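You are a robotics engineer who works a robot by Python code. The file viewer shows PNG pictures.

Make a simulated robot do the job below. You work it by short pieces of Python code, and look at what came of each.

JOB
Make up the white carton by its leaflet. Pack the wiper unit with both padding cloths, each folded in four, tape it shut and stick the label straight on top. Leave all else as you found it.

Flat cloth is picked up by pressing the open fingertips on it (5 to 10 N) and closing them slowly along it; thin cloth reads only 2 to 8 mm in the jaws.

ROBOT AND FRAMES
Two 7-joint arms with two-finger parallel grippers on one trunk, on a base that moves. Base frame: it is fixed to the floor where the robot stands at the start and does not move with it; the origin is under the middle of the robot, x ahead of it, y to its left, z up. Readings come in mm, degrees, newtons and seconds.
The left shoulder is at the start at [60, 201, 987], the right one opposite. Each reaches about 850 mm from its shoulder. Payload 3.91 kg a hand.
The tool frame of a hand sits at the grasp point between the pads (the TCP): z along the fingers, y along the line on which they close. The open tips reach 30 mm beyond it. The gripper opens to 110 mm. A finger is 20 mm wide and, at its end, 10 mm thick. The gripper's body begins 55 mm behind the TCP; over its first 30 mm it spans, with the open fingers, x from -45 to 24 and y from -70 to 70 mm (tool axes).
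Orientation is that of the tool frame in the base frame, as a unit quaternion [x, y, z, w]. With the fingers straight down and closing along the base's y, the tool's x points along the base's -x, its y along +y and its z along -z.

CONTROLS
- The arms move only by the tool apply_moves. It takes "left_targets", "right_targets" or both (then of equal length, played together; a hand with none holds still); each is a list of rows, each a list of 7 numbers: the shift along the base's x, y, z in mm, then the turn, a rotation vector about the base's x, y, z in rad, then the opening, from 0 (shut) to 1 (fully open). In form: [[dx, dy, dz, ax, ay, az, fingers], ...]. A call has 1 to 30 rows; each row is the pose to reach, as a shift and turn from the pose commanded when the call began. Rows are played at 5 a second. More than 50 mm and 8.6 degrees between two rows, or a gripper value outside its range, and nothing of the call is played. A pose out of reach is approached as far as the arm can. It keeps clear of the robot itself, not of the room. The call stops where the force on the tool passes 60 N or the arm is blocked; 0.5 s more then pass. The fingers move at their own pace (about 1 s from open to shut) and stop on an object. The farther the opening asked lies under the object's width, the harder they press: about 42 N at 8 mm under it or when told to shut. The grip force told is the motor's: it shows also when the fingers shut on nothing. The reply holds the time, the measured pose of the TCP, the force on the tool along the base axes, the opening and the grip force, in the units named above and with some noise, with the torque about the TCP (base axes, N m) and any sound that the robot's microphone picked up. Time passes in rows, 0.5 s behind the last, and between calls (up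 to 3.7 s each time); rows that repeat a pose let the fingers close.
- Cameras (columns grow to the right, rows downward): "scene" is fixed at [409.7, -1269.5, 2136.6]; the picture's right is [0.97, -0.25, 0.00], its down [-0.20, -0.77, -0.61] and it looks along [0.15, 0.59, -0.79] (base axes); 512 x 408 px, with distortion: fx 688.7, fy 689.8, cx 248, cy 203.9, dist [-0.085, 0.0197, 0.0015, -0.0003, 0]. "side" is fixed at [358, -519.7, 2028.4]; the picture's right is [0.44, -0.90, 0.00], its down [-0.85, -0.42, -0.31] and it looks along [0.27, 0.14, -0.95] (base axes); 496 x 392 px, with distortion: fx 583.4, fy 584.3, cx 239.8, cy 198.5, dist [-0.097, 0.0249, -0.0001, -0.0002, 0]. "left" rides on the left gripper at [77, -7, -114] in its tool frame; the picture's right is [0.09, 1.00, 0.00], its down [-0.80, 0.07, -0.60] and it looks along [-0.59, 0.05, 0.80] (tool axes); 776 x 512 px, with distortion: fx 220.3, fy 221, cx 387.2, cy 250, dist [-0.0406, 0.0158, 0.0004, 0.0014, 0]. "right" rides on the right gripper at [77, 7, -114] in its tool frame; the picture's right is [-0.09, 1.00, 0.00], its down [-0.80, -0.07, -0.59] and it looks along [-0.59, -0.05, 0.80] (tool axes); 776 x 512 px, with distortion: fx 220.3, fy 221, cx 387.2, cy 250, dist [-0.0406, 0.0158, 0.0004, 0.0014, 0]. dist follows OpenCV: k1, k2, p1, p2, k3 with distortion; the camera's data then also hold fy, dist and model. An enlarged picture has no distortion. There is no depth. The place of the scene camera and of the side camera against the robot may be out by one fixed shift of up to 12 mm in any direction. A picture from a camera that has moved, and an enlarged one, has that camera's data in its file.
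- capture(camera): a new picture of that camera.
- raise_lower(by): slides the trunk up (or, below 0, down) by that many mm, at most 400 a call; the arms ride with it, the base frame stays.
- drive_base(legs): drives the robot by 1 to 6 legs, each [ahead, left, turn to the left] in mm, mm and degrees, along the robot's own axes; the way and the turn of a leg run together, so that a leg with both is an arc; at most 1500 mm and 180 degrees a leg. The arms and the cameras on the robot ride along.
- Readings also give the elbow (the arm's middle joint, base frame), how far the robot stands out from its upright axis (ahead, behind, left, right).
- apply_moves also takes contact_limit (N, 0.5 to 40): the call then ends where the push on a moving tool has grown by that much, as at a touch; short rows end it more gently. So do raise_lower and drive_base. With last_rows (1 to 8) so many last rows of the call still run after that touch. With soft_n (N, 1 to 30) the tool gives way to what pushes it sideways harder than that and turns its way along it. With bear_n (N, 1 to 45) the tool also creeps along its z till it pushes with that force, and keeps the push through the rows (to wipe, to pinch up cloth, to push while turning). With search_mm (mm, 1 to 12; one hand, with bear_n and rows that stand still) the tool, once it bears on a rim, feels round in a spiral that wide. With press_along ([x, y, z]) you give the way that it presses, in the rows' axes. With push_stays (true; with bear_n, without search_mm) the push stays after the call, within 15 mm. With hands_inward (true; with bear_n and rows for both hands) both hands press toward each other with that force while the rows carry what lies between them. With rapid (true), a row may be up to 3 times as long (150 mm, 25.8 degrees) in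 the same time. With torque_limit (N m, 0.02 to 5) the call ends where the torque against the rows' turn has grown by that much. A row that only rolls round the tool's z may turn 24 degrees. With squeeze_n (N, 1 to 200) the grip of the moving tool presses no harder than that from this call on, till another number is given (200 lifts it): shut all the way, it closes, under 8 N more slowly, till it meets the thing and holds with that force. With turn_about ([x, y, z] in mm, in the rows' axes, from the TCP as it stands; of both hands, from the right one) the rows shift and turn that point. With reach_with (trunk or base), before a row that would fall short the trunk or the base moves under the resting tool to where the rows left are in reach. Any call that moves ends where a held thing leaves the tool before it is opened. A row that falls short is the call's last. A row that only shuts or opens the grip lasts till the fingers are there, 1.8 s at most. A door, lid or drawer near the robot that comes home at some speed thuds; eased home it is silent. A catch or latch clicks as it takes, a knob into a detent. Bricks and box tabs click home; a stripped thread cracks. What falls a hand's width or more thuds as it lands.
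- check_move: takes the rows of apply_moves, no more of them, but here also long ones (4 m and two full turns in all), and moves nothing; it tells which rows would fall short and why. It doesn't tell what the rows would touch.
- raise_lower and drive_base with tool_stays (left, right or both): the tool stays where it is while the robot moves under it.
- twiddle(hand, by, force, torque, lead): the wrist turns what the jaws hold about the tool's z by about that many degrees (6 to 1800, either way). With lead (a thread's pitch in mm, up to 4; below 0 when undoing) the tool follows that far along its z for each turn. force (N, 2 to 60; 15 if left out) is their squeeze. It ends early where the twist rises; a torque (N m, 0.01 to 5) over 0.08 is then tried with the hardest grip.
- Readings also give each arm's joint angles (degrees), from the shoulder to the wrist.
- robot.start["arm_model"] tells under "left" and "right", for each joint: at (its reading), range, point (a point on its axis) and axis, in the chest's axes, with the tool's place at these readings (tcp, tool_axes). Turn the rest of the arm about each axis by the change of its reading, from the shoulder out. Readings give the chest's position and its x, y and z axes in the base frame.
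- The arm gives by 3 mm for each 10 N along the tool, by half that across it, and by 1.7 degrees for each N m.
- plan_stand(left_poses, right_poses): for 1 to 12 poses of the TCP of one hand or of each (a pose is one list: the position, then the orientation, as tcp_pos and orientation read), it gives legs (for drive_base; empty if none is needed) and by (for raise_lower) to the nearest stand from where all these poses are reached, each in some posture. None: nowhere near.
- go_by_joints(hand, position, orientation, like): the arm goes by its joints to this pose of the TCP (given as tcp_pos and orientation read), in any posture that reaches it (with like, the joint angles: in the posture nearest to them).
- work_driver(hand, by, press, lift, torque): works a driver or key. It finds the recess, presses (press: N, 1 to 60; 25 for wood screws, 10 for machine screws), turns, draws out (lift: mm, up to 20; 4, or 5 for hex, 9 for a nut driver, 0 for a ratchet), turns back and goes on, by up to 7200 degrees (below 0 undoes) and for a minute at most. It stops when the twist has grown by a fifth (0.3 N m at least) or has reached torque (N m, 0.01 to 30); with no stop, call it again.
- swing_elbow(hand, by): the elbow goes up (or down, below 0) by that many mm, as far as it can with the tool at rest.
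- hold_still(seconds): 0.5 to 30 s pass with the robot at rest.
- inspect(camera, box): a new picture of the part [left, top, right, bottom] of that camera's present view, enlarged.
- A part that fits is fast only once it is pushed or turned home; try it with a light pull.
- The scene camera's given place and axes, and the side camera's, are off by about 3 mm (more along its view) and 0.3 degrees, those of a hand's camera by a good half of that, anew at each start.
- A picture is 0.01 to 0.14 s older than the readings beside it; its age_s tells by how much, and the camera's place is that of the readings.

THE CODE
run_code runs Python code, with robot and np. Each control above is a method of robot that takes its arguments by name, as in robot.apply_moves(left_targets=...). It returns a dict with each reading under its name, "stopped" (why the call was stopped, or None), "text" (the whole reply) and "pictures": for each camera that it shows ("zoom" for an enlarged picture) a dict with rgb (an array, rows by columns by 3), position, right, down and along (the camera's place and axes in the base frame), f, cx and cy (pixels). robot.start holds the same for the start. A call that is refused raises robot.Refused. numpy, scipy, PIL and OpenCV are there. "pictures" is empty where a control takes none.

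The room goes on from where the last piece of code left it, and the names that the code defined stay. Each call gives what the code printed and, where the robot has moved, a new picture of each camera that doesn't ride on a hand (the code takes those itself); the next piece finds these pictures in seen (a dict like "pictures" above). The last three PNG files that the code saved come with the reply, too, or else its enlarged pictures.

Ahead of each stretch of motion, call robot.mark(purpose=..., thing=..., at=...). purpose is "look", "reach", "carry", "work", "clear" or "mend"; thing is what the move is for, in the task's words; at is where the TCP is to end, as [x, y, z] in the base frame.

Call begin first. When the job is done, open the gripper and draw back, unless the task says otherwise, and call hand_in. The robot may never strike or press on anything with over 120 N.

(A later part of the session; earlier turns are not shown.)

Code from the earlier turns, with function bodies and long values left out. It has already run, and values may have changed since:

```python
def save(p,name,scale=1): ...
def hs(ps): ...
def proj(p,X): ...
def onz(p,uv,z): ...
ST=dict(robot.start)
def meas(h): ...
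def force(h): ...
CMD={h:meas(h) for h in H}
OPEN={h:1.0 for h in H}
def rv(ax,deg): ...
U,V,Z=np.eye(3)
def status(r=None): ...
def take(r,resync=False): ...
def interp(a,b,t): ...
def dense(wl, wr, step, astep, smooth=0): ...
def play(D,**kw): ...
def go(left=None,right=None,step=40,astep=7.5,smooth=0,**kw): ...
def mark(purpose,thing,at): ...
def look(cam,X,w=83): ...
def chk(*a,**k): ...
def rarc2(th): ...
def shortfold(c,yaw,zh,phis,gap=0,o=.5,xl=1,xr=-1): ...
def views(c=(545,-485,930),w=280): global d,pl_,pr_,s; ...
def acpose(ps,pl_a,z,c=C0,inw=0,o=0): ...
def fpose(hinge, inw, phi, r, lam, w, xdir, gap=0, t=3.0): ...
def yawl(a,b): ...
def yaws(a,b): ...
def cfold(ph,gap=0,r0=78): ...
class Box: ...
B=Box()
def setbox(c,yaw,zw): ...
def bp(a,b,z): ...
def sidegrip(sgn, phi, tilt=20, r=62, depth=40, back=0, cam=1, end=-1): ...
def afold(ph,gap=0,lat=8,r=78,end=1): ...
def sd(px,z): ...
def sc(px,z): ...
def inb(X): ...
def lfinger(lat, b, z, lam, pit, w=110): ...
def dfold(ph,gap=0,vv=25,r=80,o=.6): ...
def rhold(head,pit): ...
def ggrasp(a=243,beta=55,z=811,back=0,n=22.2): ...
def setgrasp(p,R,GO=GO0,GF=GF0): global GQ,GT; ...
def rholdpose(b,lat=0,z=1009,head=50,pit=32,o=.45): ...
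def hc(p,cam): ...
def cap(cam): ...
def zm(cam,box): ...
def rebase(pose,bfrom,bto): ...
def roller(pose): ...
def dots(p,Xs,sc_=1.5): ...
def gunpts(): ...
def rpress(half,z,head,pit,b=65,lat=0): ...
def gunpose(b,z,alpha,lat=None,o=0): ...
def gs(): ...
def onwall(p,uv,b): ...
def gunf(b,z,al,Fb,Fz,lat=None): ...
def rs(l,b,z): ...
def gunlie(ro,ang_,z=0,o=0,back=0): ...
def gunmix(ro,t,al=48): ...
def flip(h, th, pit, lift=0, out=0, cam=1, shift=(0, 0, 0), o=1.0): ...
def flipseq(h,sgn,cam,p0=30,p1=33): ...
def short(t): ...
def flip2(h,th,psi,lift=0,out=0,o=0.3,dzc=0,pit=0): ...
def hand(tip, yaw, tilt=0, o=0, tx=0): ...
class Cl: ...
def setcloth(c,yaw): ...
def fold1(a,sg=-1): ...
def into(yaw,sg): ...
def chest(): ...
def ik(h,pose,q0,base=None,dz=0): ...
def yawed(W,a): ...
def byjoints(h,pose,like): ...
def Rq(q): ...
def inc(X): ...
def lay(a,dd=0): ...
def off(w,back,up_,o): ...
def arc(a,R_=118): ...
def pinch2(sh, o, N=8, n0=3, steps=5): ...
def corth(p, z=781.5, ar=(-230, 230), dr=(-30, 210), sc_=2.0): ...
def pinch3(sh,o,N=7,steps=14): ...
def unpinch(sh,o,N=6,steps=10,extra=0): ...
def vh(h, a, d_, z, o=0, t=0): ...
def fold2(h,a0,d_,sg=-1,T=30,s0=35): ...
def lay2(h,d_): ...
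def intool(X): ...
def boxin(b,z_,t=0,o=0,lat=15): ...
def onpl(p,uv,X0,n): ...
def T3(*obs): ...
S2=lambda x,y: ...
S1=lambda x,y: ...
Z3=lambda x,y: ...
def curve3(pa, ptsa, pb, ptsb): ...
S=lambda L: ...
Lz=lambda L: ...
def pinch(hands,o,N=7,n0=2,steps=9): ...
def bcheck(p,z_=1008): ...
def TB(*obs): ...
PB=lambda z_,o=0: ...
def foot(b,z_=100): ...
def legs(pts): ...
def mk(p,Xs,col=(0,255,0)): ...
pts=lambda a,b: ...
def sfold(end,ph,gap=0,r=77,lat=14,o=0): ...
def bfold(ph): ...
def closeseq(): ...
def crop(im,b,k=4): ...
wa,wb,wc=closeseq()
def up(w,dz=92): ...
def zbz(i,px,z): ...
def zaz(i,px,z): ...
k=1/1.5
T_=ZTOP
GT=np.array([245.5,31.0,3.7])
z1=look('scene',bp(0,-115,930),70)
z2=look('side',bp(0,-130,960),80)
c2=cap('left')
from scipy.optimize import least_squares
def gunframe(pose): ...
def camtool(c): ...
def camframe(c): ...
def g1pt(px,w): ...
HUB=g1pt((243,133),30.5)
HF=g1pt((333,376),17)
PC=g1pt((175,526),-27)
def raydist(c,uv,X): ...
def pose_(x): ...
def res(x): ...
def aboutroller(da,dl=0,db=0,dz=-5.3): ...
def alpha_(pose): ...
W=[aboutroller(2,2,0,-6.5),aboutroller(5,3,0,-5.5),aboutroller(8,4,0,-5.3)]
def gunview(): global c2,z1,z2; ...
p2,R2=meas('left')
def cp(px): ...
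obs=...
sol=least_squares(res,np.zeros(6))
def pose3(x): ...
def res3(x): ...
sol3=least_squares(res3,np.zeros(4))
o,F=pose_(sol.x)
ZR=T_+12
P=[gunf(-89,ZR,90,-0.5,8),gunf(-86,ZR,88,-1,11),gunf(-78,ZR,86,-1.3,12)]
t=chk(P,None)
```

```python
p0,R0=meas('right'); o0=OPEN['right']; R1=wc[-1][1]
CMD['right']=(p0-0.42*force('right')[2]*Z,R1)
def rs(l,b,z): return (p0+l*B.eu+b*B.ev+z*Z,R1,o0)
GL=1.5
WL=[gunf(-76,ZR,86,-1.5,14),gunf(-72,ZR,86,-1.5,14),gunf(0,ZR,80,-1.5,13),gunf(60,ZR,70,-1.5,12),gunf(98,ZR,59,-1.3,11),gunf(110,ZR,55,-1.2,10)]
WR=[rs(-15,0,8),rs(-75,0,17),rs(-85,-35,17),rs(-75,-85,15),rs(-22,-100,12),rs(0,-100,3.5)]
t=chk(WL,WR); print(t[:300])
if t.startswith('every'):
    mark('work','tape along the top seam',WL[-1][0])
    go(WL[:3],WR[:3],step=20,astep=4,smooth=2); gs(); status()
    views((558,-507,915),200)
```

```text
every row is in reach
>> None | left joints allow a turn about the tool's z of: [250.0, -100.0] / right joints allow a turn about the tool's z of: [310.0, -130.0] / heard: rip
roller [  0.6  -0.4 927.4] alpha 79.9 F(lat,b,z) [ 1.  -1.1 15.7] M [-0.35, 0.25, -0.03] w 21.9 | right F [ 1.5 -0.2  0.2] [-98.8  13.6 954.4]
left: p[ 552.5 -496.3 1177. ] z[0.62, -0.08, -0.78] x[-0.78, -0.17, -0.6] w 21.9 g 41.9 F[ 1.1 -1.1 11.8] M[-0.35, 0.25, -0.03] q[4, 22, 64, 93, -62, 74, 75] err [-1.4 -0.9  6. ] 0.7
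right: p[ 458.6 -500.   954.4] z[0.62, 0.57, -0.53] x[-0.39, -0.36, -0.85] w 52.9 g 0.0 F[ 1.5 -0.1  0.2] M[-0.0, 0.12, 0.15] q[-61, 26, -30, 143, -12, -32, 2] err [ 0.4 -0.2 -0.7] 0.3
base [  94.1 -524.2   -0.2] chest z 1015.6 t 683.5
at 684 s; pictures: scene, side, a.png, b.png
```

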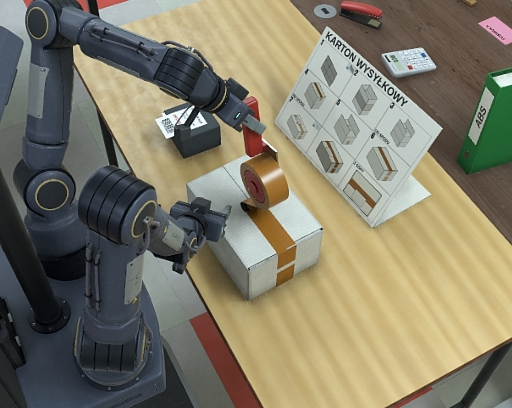

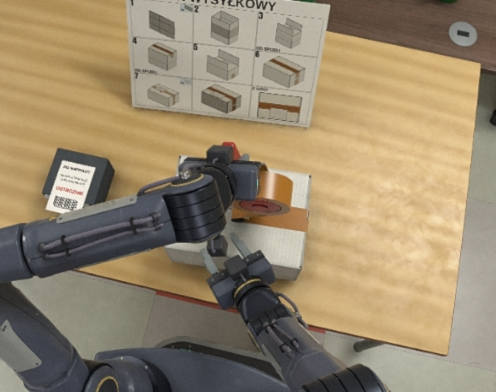

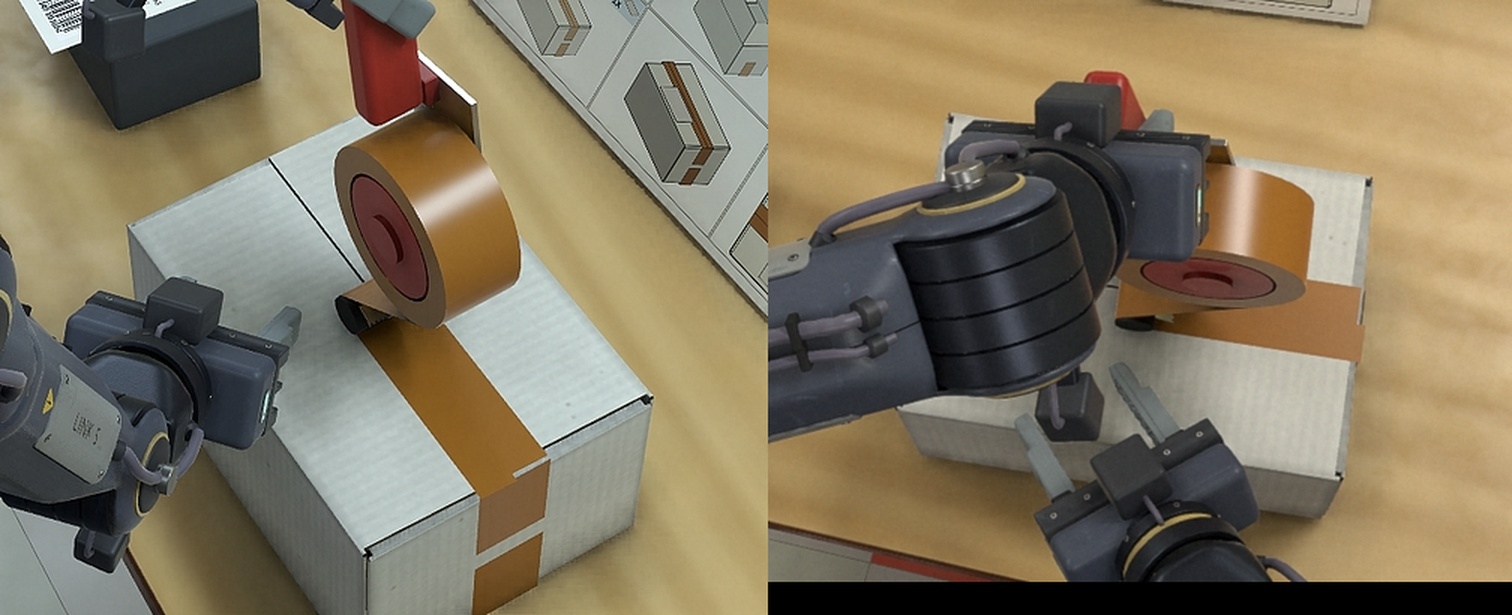

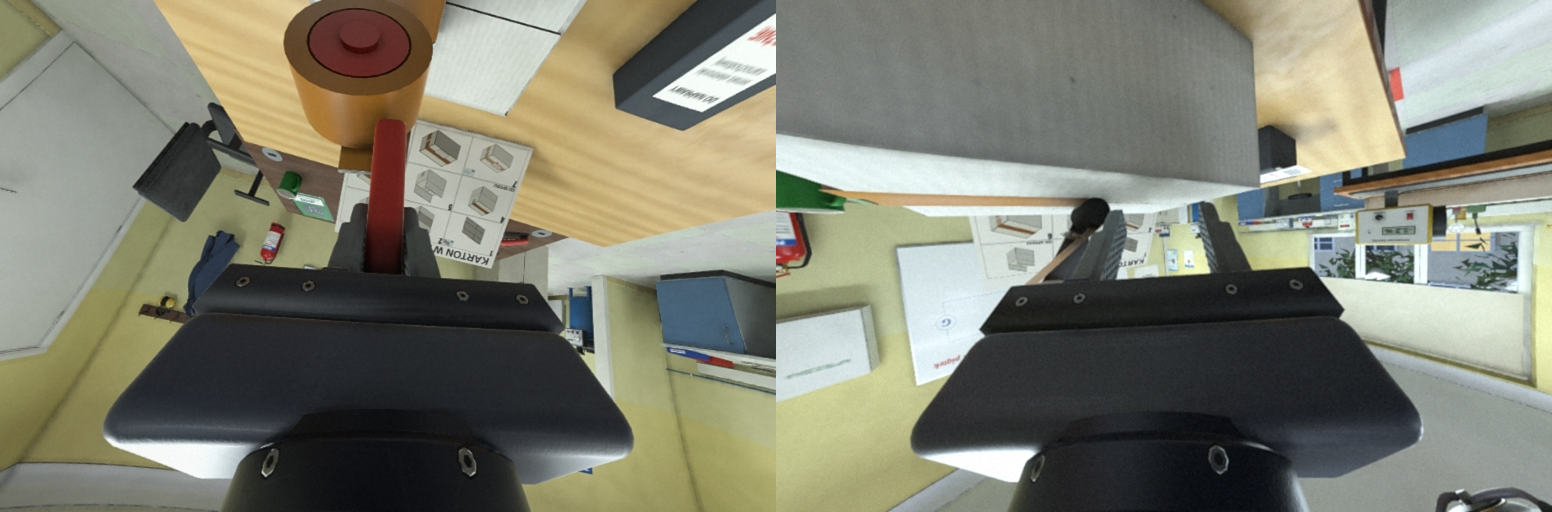

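```python
for nm,px in dict(nearL=(130,226),seamL=(269,159),nearR=(368,552),farR=(649,399)).items(): print(nm,inb(sc(px,912.5)))
ZR=927.6; GL=1.2
WL2=[gunf(60,ZR,70,-1.3,11.5),gunf(98,ZR,59,-1.2,10.5),gunf(110,ZR,55,-1.2,9.5)]
go(WL2,WR[3:],step=20,astep=4,smooth=2); gs()
mark('work','hold the carton down',meas('right')[0])
r=take(robot.apply_moves(right_targets=[[0,0,-4,0,0,0,o0]]+[[0,0,-8,0,0,0,o0]]*3,bear_n=22,press_along=[0,0,-1],push_stays=True))
CMD['right']=(meas('right')[0]-0.42*force('right')[2]*Z,R1); gs()
views((558,-490,915),200)
z1=look('scene',bp(0,115,930),60); save(dots(z1,gunpts()),'c.png')
```

```text
nearL [-95.8 132.  912.5]
seamL [  1.4 134.2 912.5]
nearR [ -94.4 -137.   912.5]
farR [  95.  -133.3  912.5]
>> None | left joints allow a turn about the tool's z of: [170.0, -210.0] / right joints allow a turn about the tool's z of: [330.0, -270.0] / heard: rip, rip
roller [  3.  109.9 928.2] alpha 54.7 F(lat,b,z) [ 1.  -0.7  9.8] M [-0.91, 0.09, -0.02] w 21.9 | right F [ 1.6 -0.6  0.4] [-14.2 -50.1 940.7]
>> None | right joints allow a turn about the tool's z of: [330.0, -260.0]
roller [  2.3 110.5 928.3] alpha 54.7 F(lat,b,z) [ 1.4  0.1 10.7] M [-0.88, 0.12, -0.07] w 21.9 | right F [ 1.6 -0.3 22.8] [-13.1 -50.6 938. ]
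at 687 s; pictures: scene, side, a.png, b.png, c.png
```

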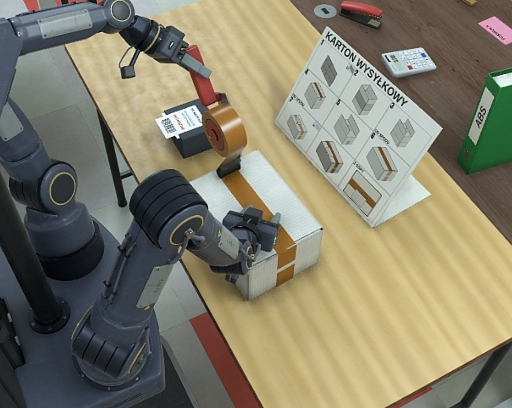

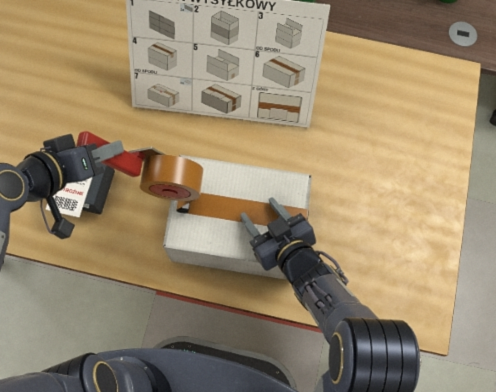

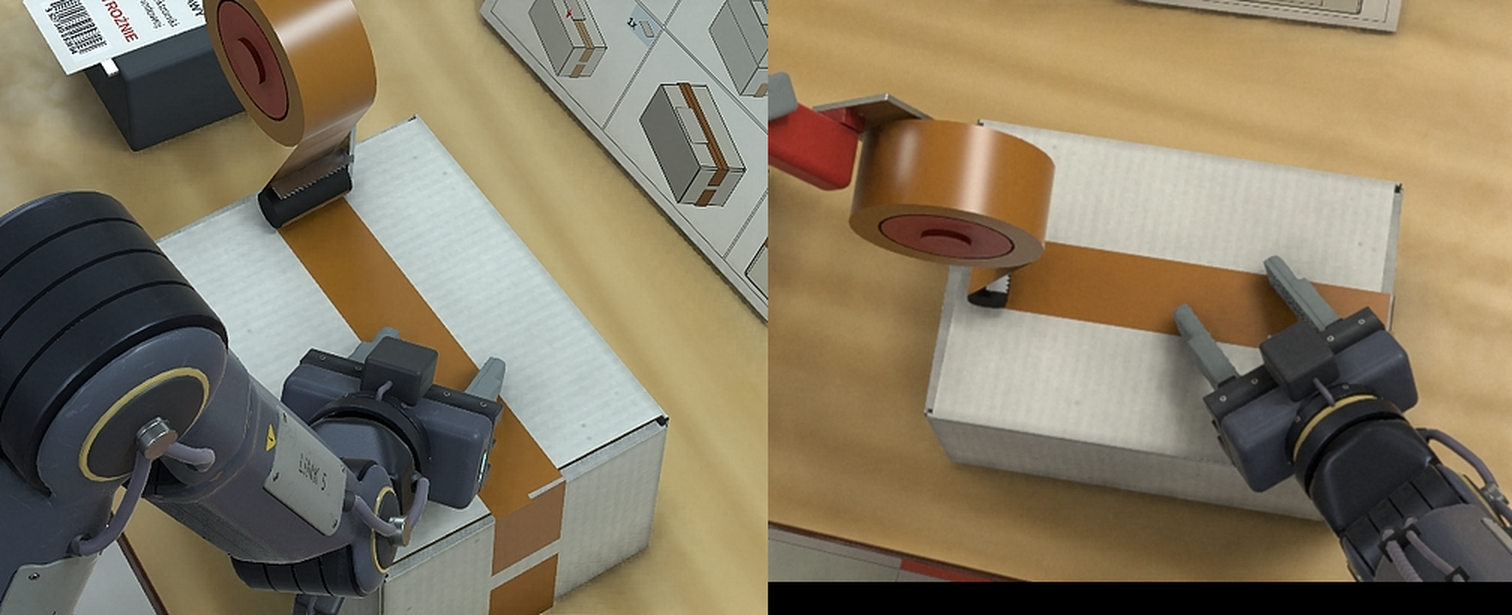

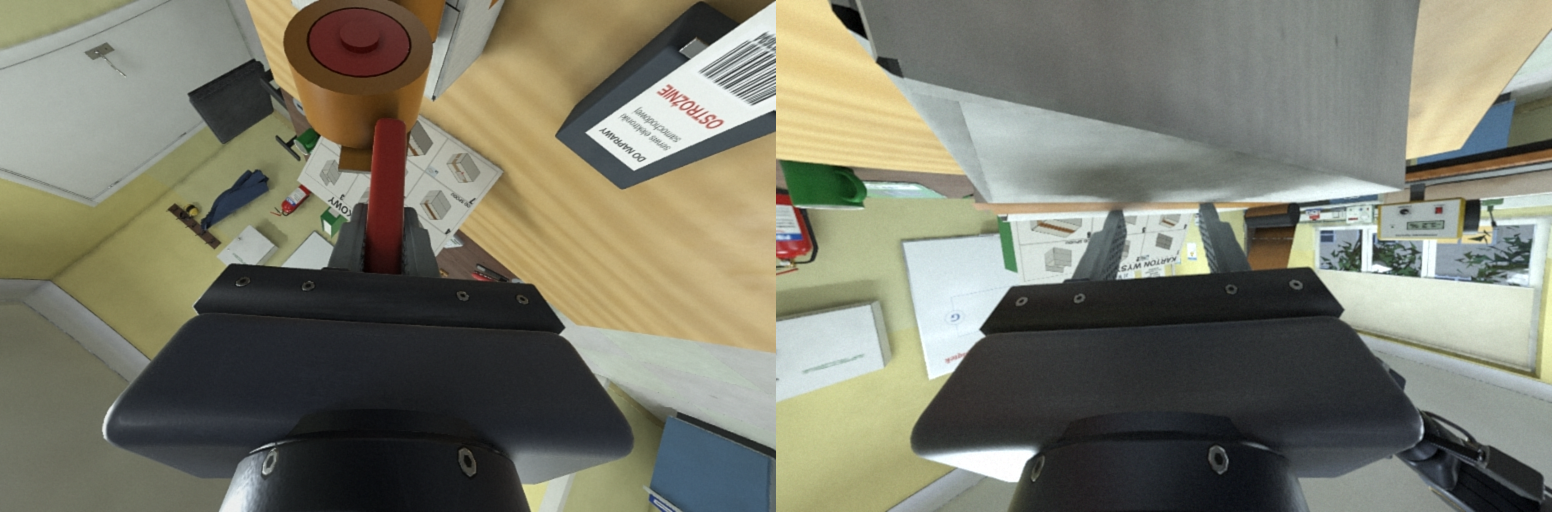

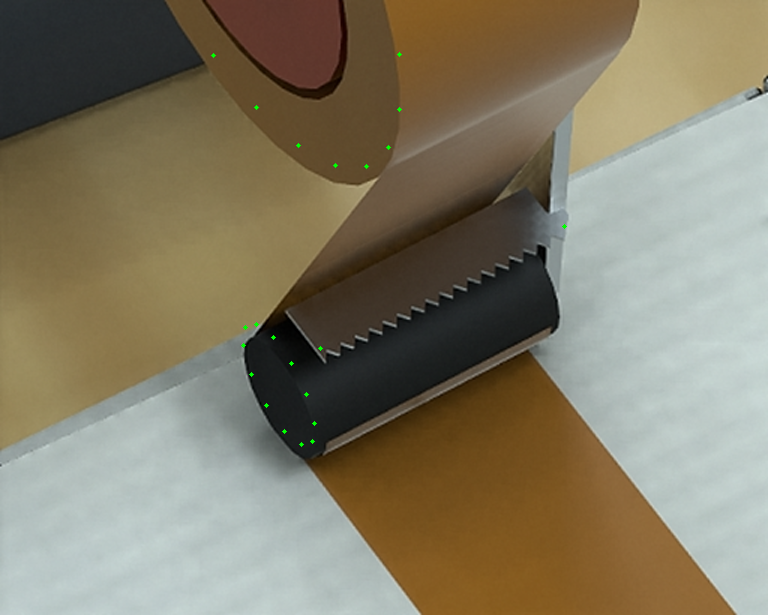

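```python
TP=916.1; DB=1.5; GL=0.5; GY=1.6
P=[gunf(124+DB,TP+12,47,-1,8.5),gunf(135+DB,TP+11.7,41,-0.7,8),gunf(143+DB,TP+8.4,41,1,4),gunf(148+DB,TP+2.4,41,1.5,1.5),gunf(149.9+DB,TP-4.6,40,3,0.7),gunf(149.7+DB,TP-11.6,40,6,0.8)]
P2=[gunf(149.7+DB,TP-68,40,6.0,0.8)]
P3=[gunf(152.8+DB,TP-70.6,45,6.0,0.5),gunf(152.4+DB,TP-70.8,51,6.0,0.5)]
t=chk(P+P2+P3,None); print(t[:200])
if t.startswith('every'):
    mark('work','tape down the left end wall',P2[-1][0])
    go(P,step=9,astep=3); gs()
    f=force('left')@B.ev
    if 4.9<f<8 and inb(roller(meas('left')))[2]<TP-5:
        go(P2,step=12); gs()
a=look('scene',bp(0,150,890),110); b=look('side',bp(0,150,890),110); save(hs([a,b]),'a.png',1.5)
c2=cap('left'); save(c2,'b.png')
```

```text
every row is in reach
>> None | left joints allow a turn about the tool's z of: [130.0, -210.0] / heard: rip, rip
roller [  0.2 151.2 905.3] alpha 39.5 F(lat,b,z) [0.8 4.6 0.5] M [1.24, 0.28, -0.12] w 21.9 | right F [ 1.4 -0.4 20.4] [-12.6 -49.5 938.2]
at 691 s; pictures: scene, side, a.png, b.png
```

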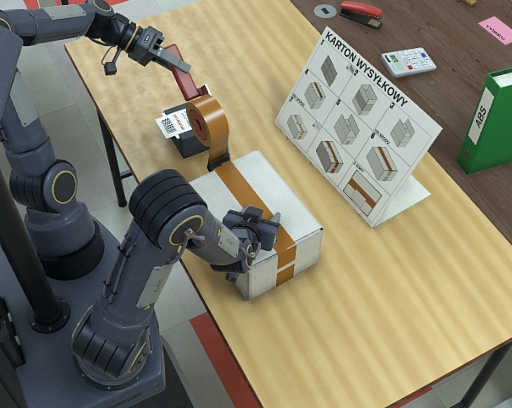

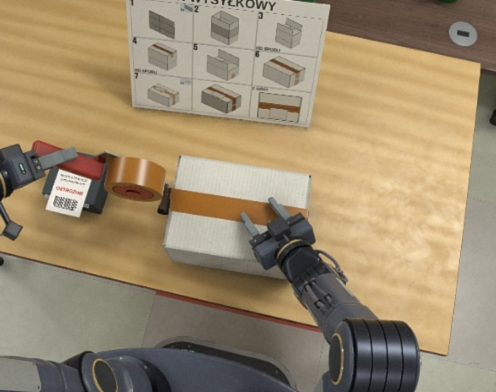

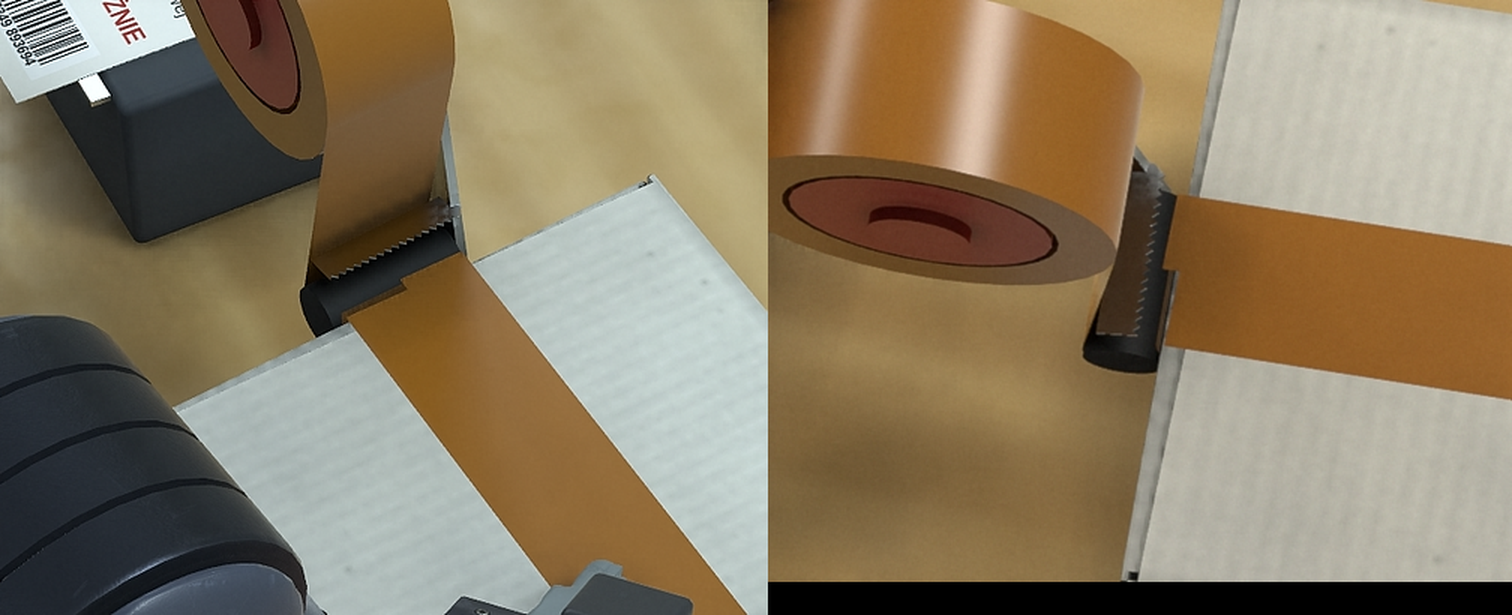

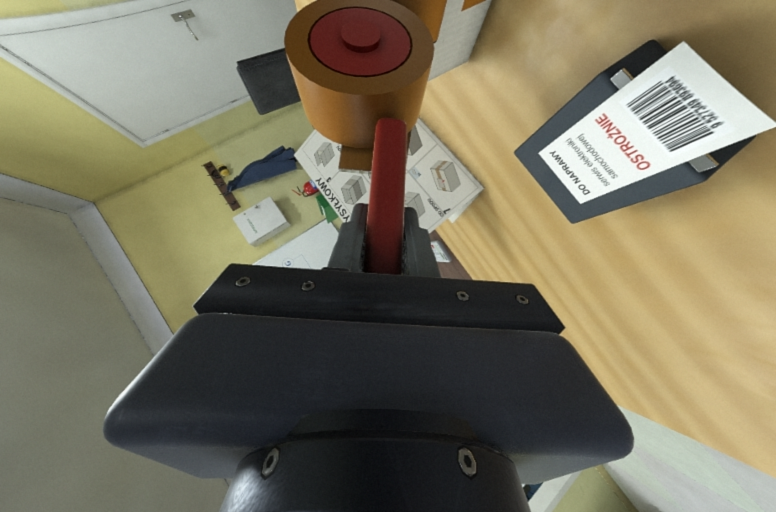

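```python
P2=[gunf(151.0,TP-12,40,7.3,0.8),gunf(151.0,TP-22,40,7.3,0.8)]
go(P2,step=8); gs()
f=force('left')@B.ev
if 5.1<f<7.5:
    go([gunf(151.0,TP-68,40,7.3,0.8)],step=12); gs()
a=look('scene',bp(0,150,890),110); b=look('side',bp(0,150,890),110); save(hs([a,b]),'a.png',1.5)
c2=cap('left'); save(c2,'b.png')
```

```text
>> None | left joints allow a turn about the tool's z of: [120.0, -210.0]
roller [  0.4 150.9 895.2] alpha 39.5 F(lat,b,z) [0.4 6.4 0.9] M [1.51, 0.32, -0.13] w 21.9 | right F [ 1.6 -0.4 20.5] [-12.7 -49.4 938.2]
>> None | left joints allow a turn about the tool's z of: [110.0, -220.0] / heard: rip, snap, rip
roller [  0.3 150.7 848.8] alpha 39.5 F(lat,b,z) [0.7 6.2 0.3] M [1.46, 0.32, -0.16] w 21.9 | right F [ 1.8 -0.3 20.7] [-12.6 -49.5 938.2]
at 693 s; pictures: scene, side, a.png, b.png
```

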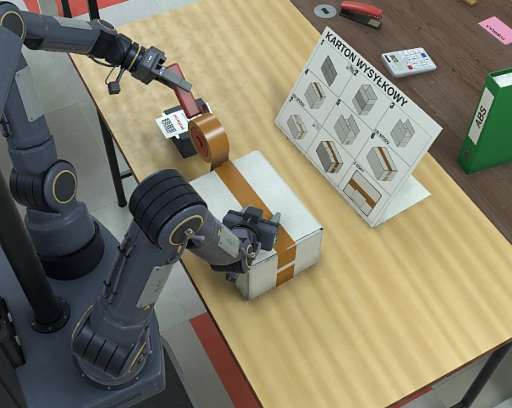

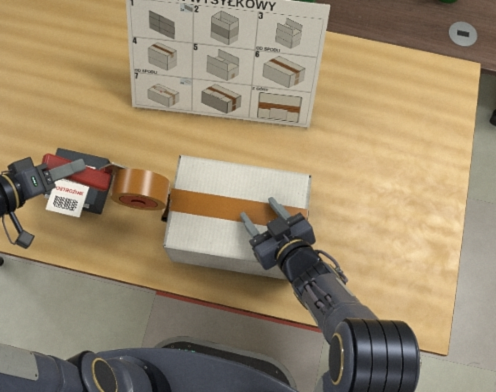

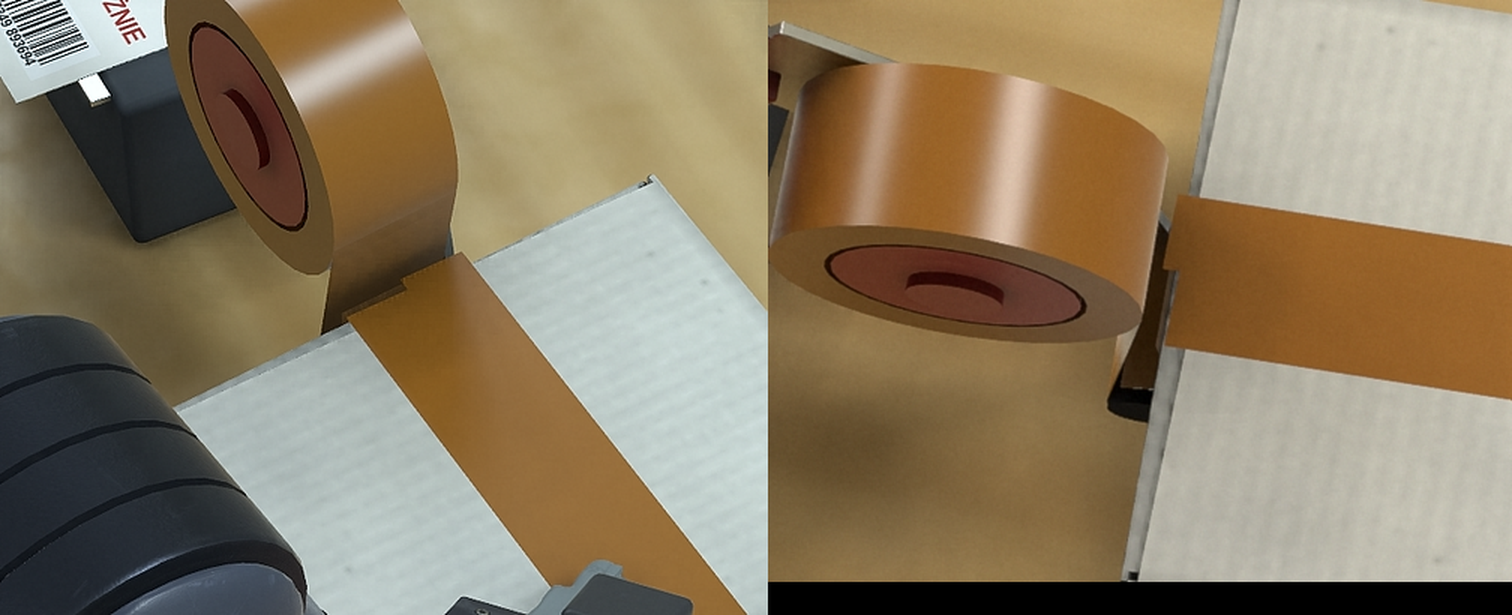

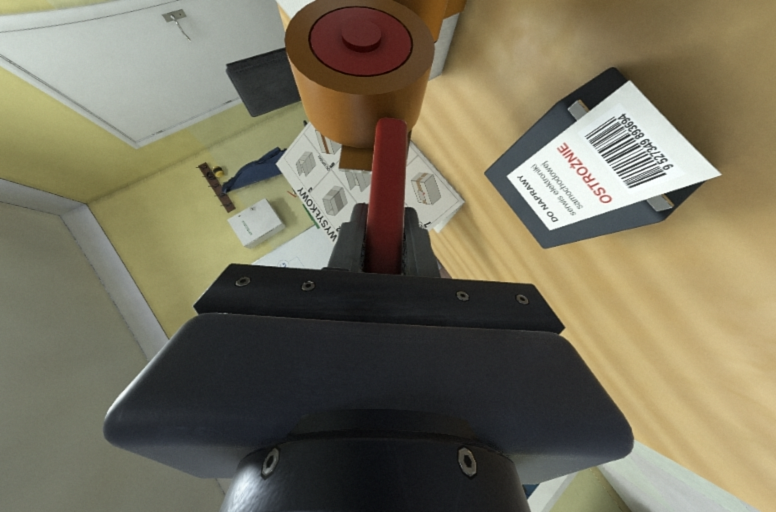

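```python
z3=zm('left',[400,0,520,80]); save(z3,'a.png',1.3)
z4=look('side',bp(0,146,880),42); save(z4,'b.png',1.8)
print(proj(c2,[bp(l_,138,z_) for l_ in (-24,24,95) for z_ in (910,853,838,779)]))
print({k_:v for k_,v in ST.items() if 'sound' in k_ or 'heard' in k_}); print(ST['text'][-900:] if 'text' in ST else list(ST))
```

```text
[[371.7 -20.4]
 [424.5 -40.4]
 [437.4 -45.5]
 [484.8 -65.1]
 [370.6  46.7]
 [413.   28.3]
 [423.4  23.8]
 [461.8   6.9]
 [369.6 106. ]
 [402.7  89.3]
 [411.   85.1]
 [441.7  69.8]]
{'heard': 'rip, snap, rip'}
, 0.354]
left_ft_force: [-1.1, 6.1, -3.6]
left_wrist_torque: [1.35, 0.64, -0.16]
left_width: 21.9
left_grip_force: 42.3
left_joint angles: [36.7, 3.0, -2.6, 113.8, 56.6, 54.9, -54.7]
left_elbow: [213.0, -150.0, 1329.0]
right_tcp_pos: [661.2, -417.7, 938.2]
right_orientation: [-0.407, 0.768, 0.231, 0.438]
right_ft_force: [1.8, 0.2, 20.7]
right_still pressing with: 22
right_wrist_torque: [0.34, -0.06, 0.17]
right_width: 52.9
right_grip_force: 0.0
right_joint angles: [-35.3, 30.1, -27.8, 131.6, -43.4, -35.8, 14.1]
right_elbow: [453.0, -645.0, 1324.0]
left joints allow a turn about the tool's z of: [110.0, -220.0]
trunk travel left (down, up): [-460.0, 130.0]
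robot x, y, heading: [210.9, -488.9, 12.9]
stands out: [500.0, 290.0, 500.0, 300.0]
chest position: [213.3, -483.5, 1015.5]
chest axes: [[0.9749, 0.2227, -0.0004], [-0.2227, 0.9749, -0.0014], [0.0001, 0.0014, 1.0]]
heard: rip, snap, rip
at 693 s; pictures: a.png, b.png
```

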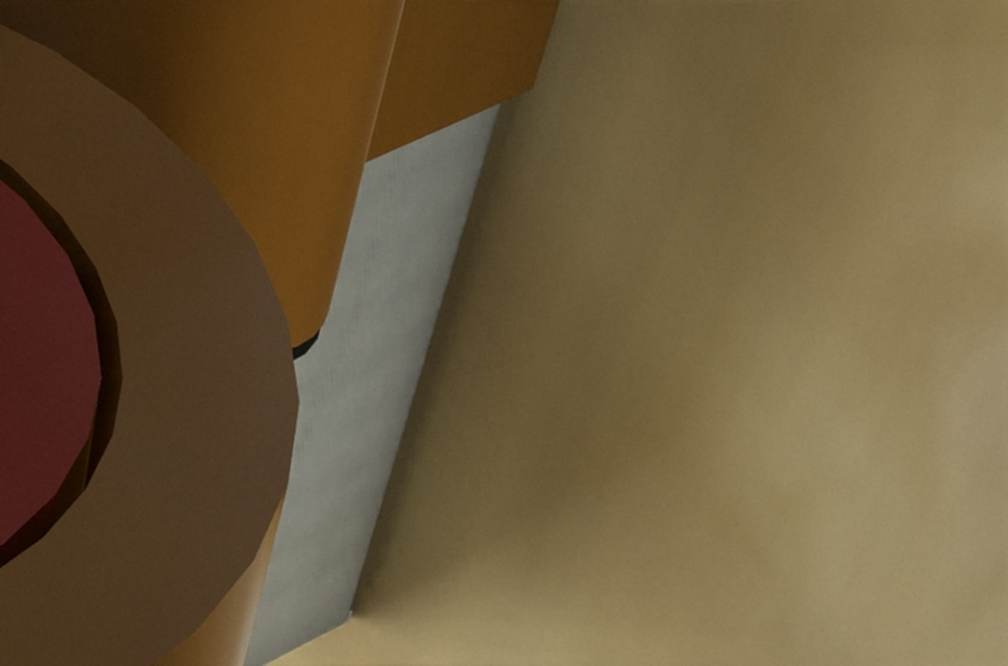

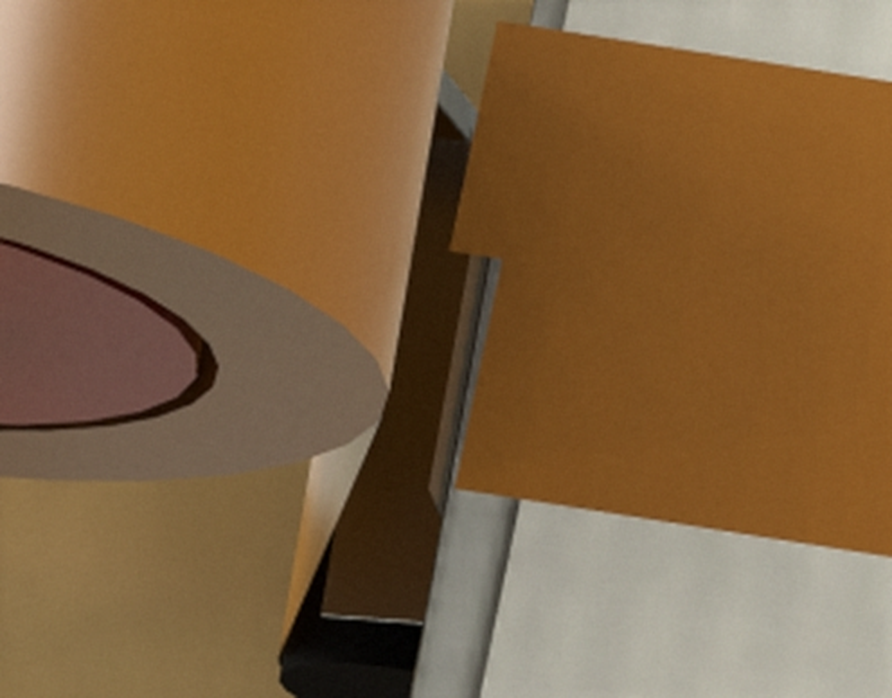

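```python
P3=[gunf(153.6,TP-70.3,45,6.5,0.5),gunf(153.2,TP-70.5,50,6.2,0.5)]
mark('work','cut the tape',P3[-1][0])
go(P3,step=15,astep=3,smooth=1); gs()
```

```text
>> None | left joints allow a turn about the tool's z of: [130.0, -210.0] / heard: snap
roller [  0.7 150.9 847.1] alpha 49.1 F(lat,b,z) [ 1.5  4.8 -0.4] M [1.24, 0.07, -0.04] w 21.9 | right F [ 1.7 -0.3 21.2] [-12.5 -49.7 938.2]
at 694 s; pictures: scene, side
```

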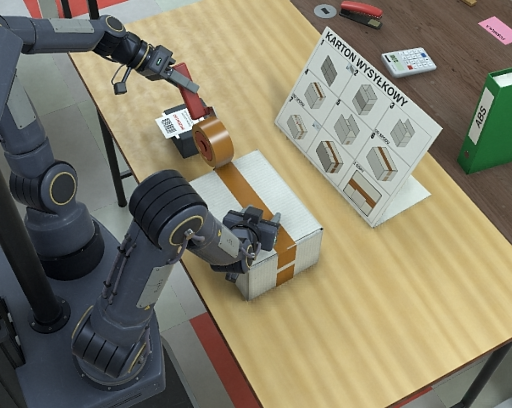

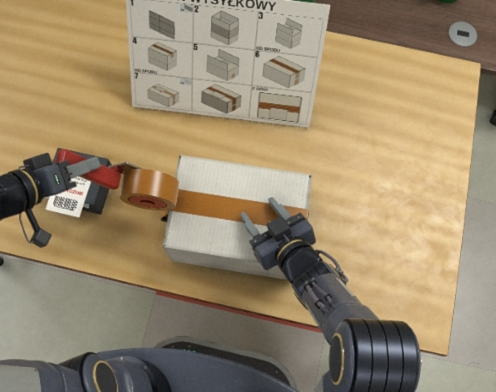

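```python
def camat(h,pose):
    c=dict(cap(h)); P,Q=camframe(c); p,R=meas(h); A=pose[1]@R.T
    c['position']=pose[0]+A@(P-p)
    for k_ in ('right','down','along'): c[k_]=A@np.array(c[k_])
    return c
pts=[bp(l_,138,z_) for l_ in (-24,24) for z_ in (912,853)]
for args in ((185,900,49,0),(195,935,55,0),(200,960,65,-10),(200,960,75,-20),(210,965,80,-20),(200,965,84,-30)):
    c_=camat('left',gunpose(*args)); print(args,np.round(proj(c_,pts)).tolist(),inb(c_['position']))
```

```text
(185, 900, 49, 0) [[389.0, -58.0], [432.0, -83.0], [385.0, 15.0], [420.0, -6.0]] [-139.8  344.1 1144.7]
(195, 935, 55, 0) [[401.0, -78.0], [438.0, -105.0], [395.0, -1.0], [424.0, -24.0]] [-139.1  327.7 1195.4]
(200, 960, 65, -10) [[398.0, -70.0], [424.0, -100.0], [392.0, 0.0], [413.0, -25.0]] [-147.8  285.4 1240.1]
(200, 960, 75, -20) [[385.0, -49.0], [402.0, -81.0], [382.0, 14.0], [396.0, -13.0]] [-156.4  235.4 1251.4]
(210, 965, 80, -20) [[371.0, -53.0], [384.0, -87.0], [370.0, 11.0], [381.0, -17.0]] [-155.7  219.9 1258.7]
(200, 965, 84, -30) [[376.0, -33.0], [385.0, -66.0], [374.0, 25.0], [382.0, -4.0]] [-165.1  189.4 1258.9]
at 694 s; pictures: none, as the robot has not moved
```

```python
def guntilt(b,z,al,lat,tilt,yaw=0):
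    p,R,_=gunpose(b,z,al,lat); ro=bp(lat,b,z); Q=rv(Z,yaw)@rv(B.ev,tilt)
    return ro+Q@(p-ro),Q@R,0
for args in ((185,900,49,30,-15),(195,925,55,50,-20),(200,940,60,60,-20),(200,960,75,60,-15),(200,968,84,55,0),(200,968,84,55,-15),(190,900,49,70,-25),(190,900,49,0,0,25),(190,900,49,0,0,-25)):
    c_=camat('left',guntilt(*args)); print(args,np.round(proj(c_,pts)).tolist(),inb(c_['position']))
for ro,t in (((600,-280,893),.2),((640,-250,915),.4),((690,-190,935),.6)):
    c_=camat('left',gunmix(ro,t)); print(ro,np.round(proj(c_,pts)).tolist(),inb(c_['position']))
```

```text
(185, 900, 49, 30, -15) [[380.0, -114.0], [438.0, -200.0], [386.0, -20.0], [428.0, -69.0]] [-168.4  344.1 1100.1]
(195, 925, 55, 50, -20) [[380.0, -233.0], [454.0, -454.0], [389.0, -79.0], [433.0, -163.0]] [-169.7  327.7 1122.1]
(200, 940, 60, 60, -20) [[381.0, -359.0], [468.0, -735.0], [389.0, -123.0], [434.0, -235.0]] [-162.9  309.5 1147.6]
(200, 960, 75, 60, -15) [[386.0, -433.0], [439.0, -786.0], [386.0, -143.0], [411.0, -250.0]] [-147.1  235.4 1206.1]
(200, 968, 84, 55, 0) [[382.0, -318.0], [397.0, -384.0], [378.0, -106.0], [388.0, -146.0]] [ -80.1  189.4 1261.9]
(200, 968, 84, 55, -15) [[376.0, -404.0], [400.0, -743.0], [377.0, -136.0], [390.0, -244.0]] [-151.5  189.4 1216.9]
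(190, 900, 49, 70, -25) [[343.0, -251.0], [430.0, -590.0], [371.0, -81.0], [424.0, -188.0]] [-160.1  349.1 1062.7]
(190, 900, 49, 0, 0, 25) [[401.0, -97.0], [449.0, -125.0], [379.0, -23.0], [418.0, -45.0]] [-194.   275.1 1144.7]
(190, 900, 49, 0, 0, -25) [[379.0, -22.0], [418.0, -44.0], [390.0, 41.0], [422.0, 20.0]] [ -59.5  393.3 1144.7]
(600, -280, 893) [[452.0, -572.0], [527.0, -400.0], [396.0, -188.0], [452.0, -152.0]] [ -94.2  413.7 1106.8]
(640, -250, 915) [[1240.0, -2101.0], [849.0, -684.0], [605.0, -554.0], [595.0, -268.0]] [ -75.2  453.  1098.1]
(690, -190, 935) [[2989.0, -2999.0], [1140.0, -549.0], [1193.0, -984.0], [795.0, -273.0]] [ -50.8  504.5 1091.2]
at 694 s; pictures: none, as the robot has not moved
```

```python
T_=915.3; GL=1.5; GY=1.6
p1,_=meas('right')
Lw=[gunpose(172,T_-62,49),gunpose(195,T_+0,62,lat=22),gunpose(200,T_+53,84,lat=55)]
Rw=[rs(0,-100,14),rs(0,-20,16),rs(0,0,3.5)]
Lpath=[gunpose(0,T_+53,84,lat=66),gunpose(-140,T_+43,82,lat=45),gunpose(-182,T_-4,88,lat=10),gunpose(-166,T_-55,97)]
PW=[gunf(-149.5,T_-55,96.3,-5.8,0),gunf(-149.3,T_-9,96,-5.8,0)]
PC_=[gunf(-149,T_-1.5,95,-3.8,1),gunf(-146.5,T_+5.3,93.5,-2.2,2.2),gunf(-142,T_+10,91.5,-1.5,4),gunf(-135,T_+12.2,89.5,-1.2,7.5),gunf(-120,T_+12.2,88,-1.2,10),gunf(-76,T_+12.2,86,-1.3,12)]
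print(np.round([inb(roller(x)) for x in PW+PC_],1).tolist())
print(chk(Lw+Lpath+PW+PC_,Rw+[Rw[-1]]*12)[:300])
def leftend(al):
    return [gunf(110,927.6,52,-1.2,9.5),gunf(125.5,TP+12,42,-1,8),gunf(136.5,TP+11.7,al+1,-0.7,7.5),gunf(144.5,TP+8.4,al,1,4),gunf(149.5,TP+2.4,al,1.5,1.5),gunf(151.2,TP-4.6,al,3.5,0.7),gunf(151,TP-11.6,al,7,0.8),gunf(151,TP-68,al,7,0.8)]
for al in (35,33,30): print(al,short(chk(leftend(al),None)),inb(leftend(al)[-1][0]))
```

```text
[[1.5, -136.9, 862.7], [1.5, -136.7, 908.7], [1.5, -141.3, 914.7], [1.5, -142.8, 920.2], [1.5, -140.4, 923.7], [1.5, -134.7, 924.3], [1.5, -119.9, 923.2], [1.5, -75.4, 922.4]]
every row is in reach
35 OK [  -8.5  331.7 1016.2]
33 OK [  -8.7  337.5 1009.7]
30 OK [ -8.9 345.7 999.5]
at 694 s; pictures: scene, side
```

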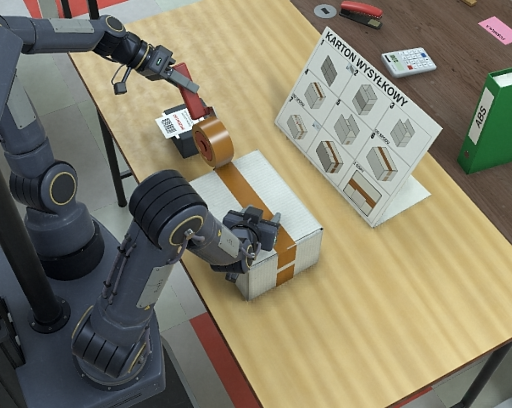

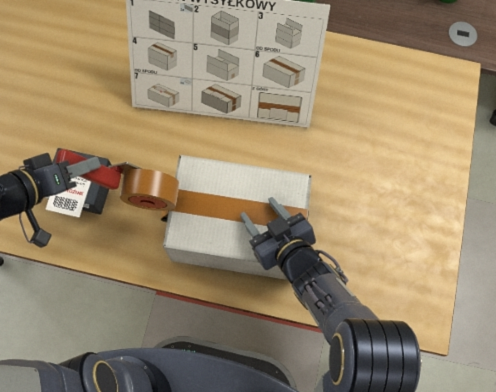

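```python
mark('mend','tape: lay one unbroken strip after the early cut',Lpath[-1][0])
go(Lw,Rw,step=30,astep=7,smooth=2); gs()
r=take(robot.apply_moves(right_targets=[[0,0,-4,0,0,0,o0]]+[[0,0,-8,0,0,0,o0]]*2,bear_n=22,press_along=[0,0,-1],push_stays=True))
CMD['right']=(meas('right')[0]-0.42*force('right')[2]*Z,R1); gs()
views((558,-490,915),200)
D=dense(Lpath,None,40,7,smooth=2); print(short(chk(D['left']+PW+PC_,None)))
```

```text
>> None | left joints allow a turn about the tool's z of: [200.0, -140.0] / right joints allow a turn about the tool's z of: [320.0, -220.0]
roller [ 54.2 199.8 967.4] alpha 83.9 F(lat,b,z) [ 0.1  0.1 -0.1] M [0.16, 0.14, 0.0] w 21.9 | right F [ 1.7 -0.2  0.4] [-15.6  47.8 942.5]
>> None | right joints allow a turn about the tool's z of: [320.0, -210.0]
roller [ 53.4 199.8 967.2] alpha 83.9 F(lat,b,z) [-0.3 -0.  -0.2] M [0.17, 0.1, 0.01] w 21.9 | right F [ 1.7 -0.4 27.7] [-14.4  49.4 938. ]
OK
at 698 s; pictures: scene, side, a.png, b.png
```

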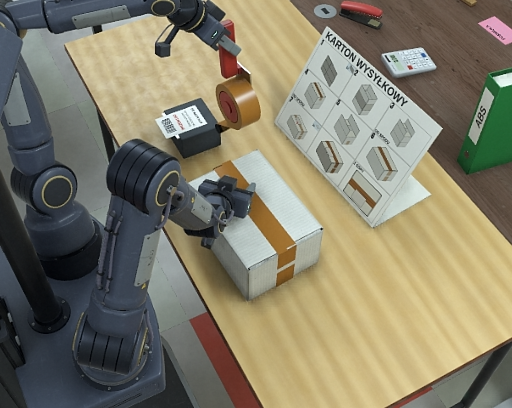

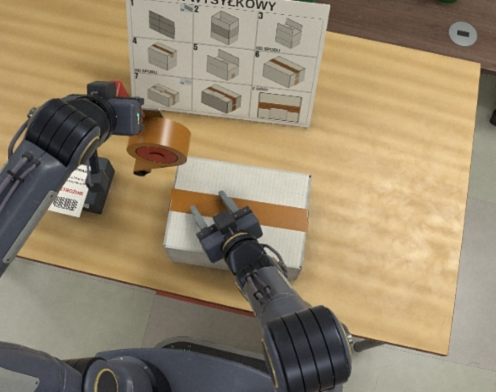

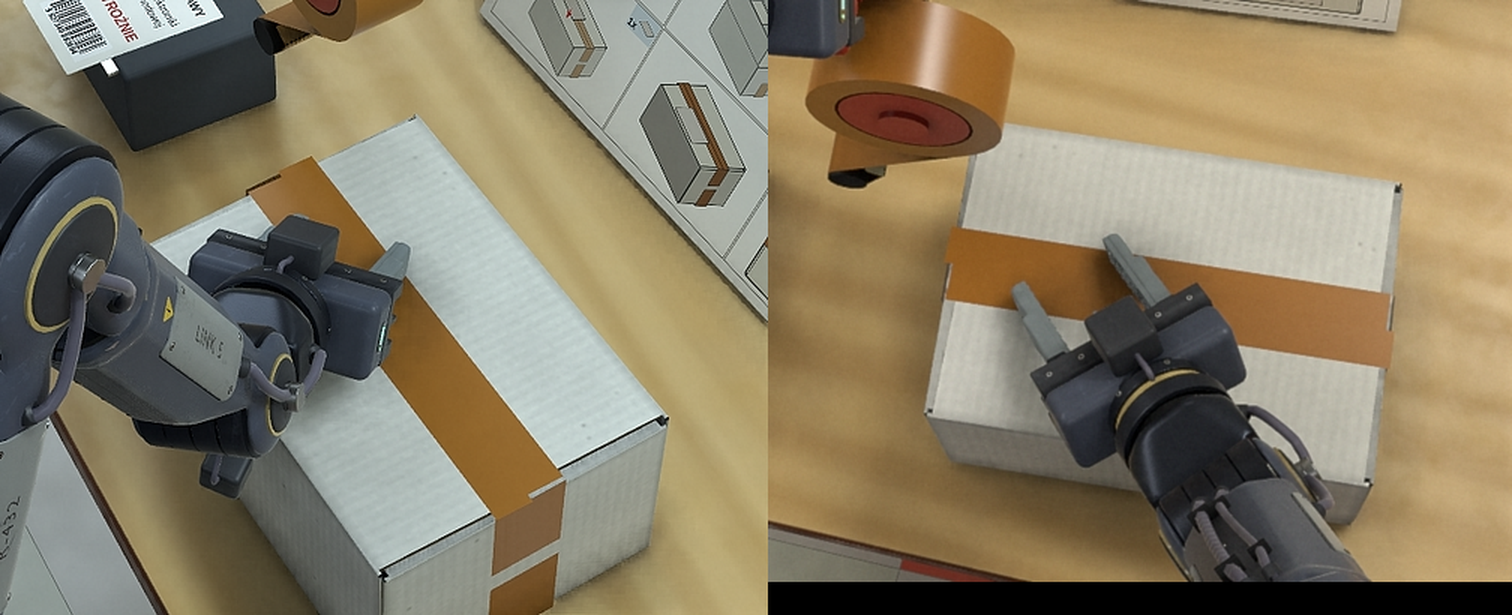

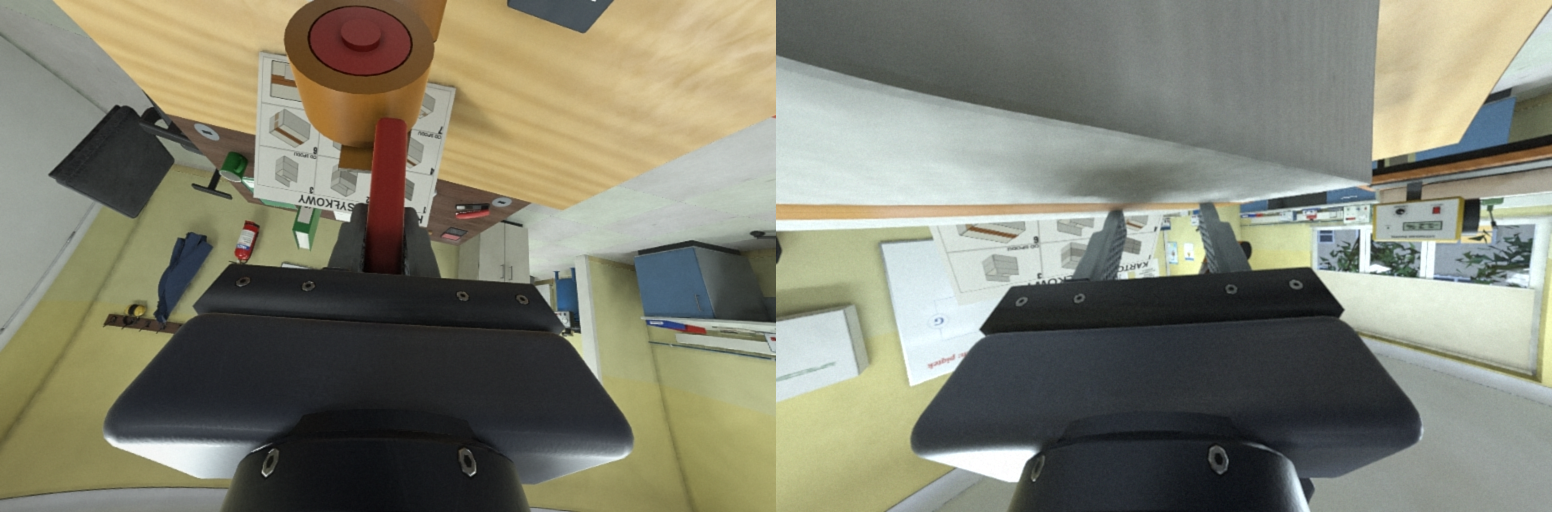

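```python
mark('mend','tape: lay one unbroken strip after the early cut',PW[0][0])
D=dense(Lpath+[gunpose(-153,T_-55,97.3)],None,40,7,smooth=2)
D['left']+= [interp(D['left'][-1],PW[0],.55),PW[0],PW[0]]
print(np.round([inb(roller(x)) for x in D['left'][-7:]]).tolist(), short(chk(D['left'],None)))
play(D); gs()
z1=look('scene',bp(0,-145,875),70); save(dots(z1,gunpts()),'a.png')
```

```text
[[26.0, -163.0, 932.0], [13.0, -177.0, 909.0], [6.0, -168.0, 884.0], [1.0, -153.0, 860.0], [1.0, -144.0, 862.0], [1.0, -137.0, 863.0], [1.0, -137.0, 863.0]] OK
>> None | left joints allow a turn about the tool's z of: [240.0, -90.0] / heard: rip
roller [   1.1 -150.9  859.9] alpha 96.4 F(lat,b,z) [ 0.1 -4.2 -0.1] M [-0.99, -0.06, 0.01] w 21.9 | right F [ 1.7 -0.3 22.8] [-14.   47.4 938.1]
at 701 s; pictures: scene, side, a.png
```

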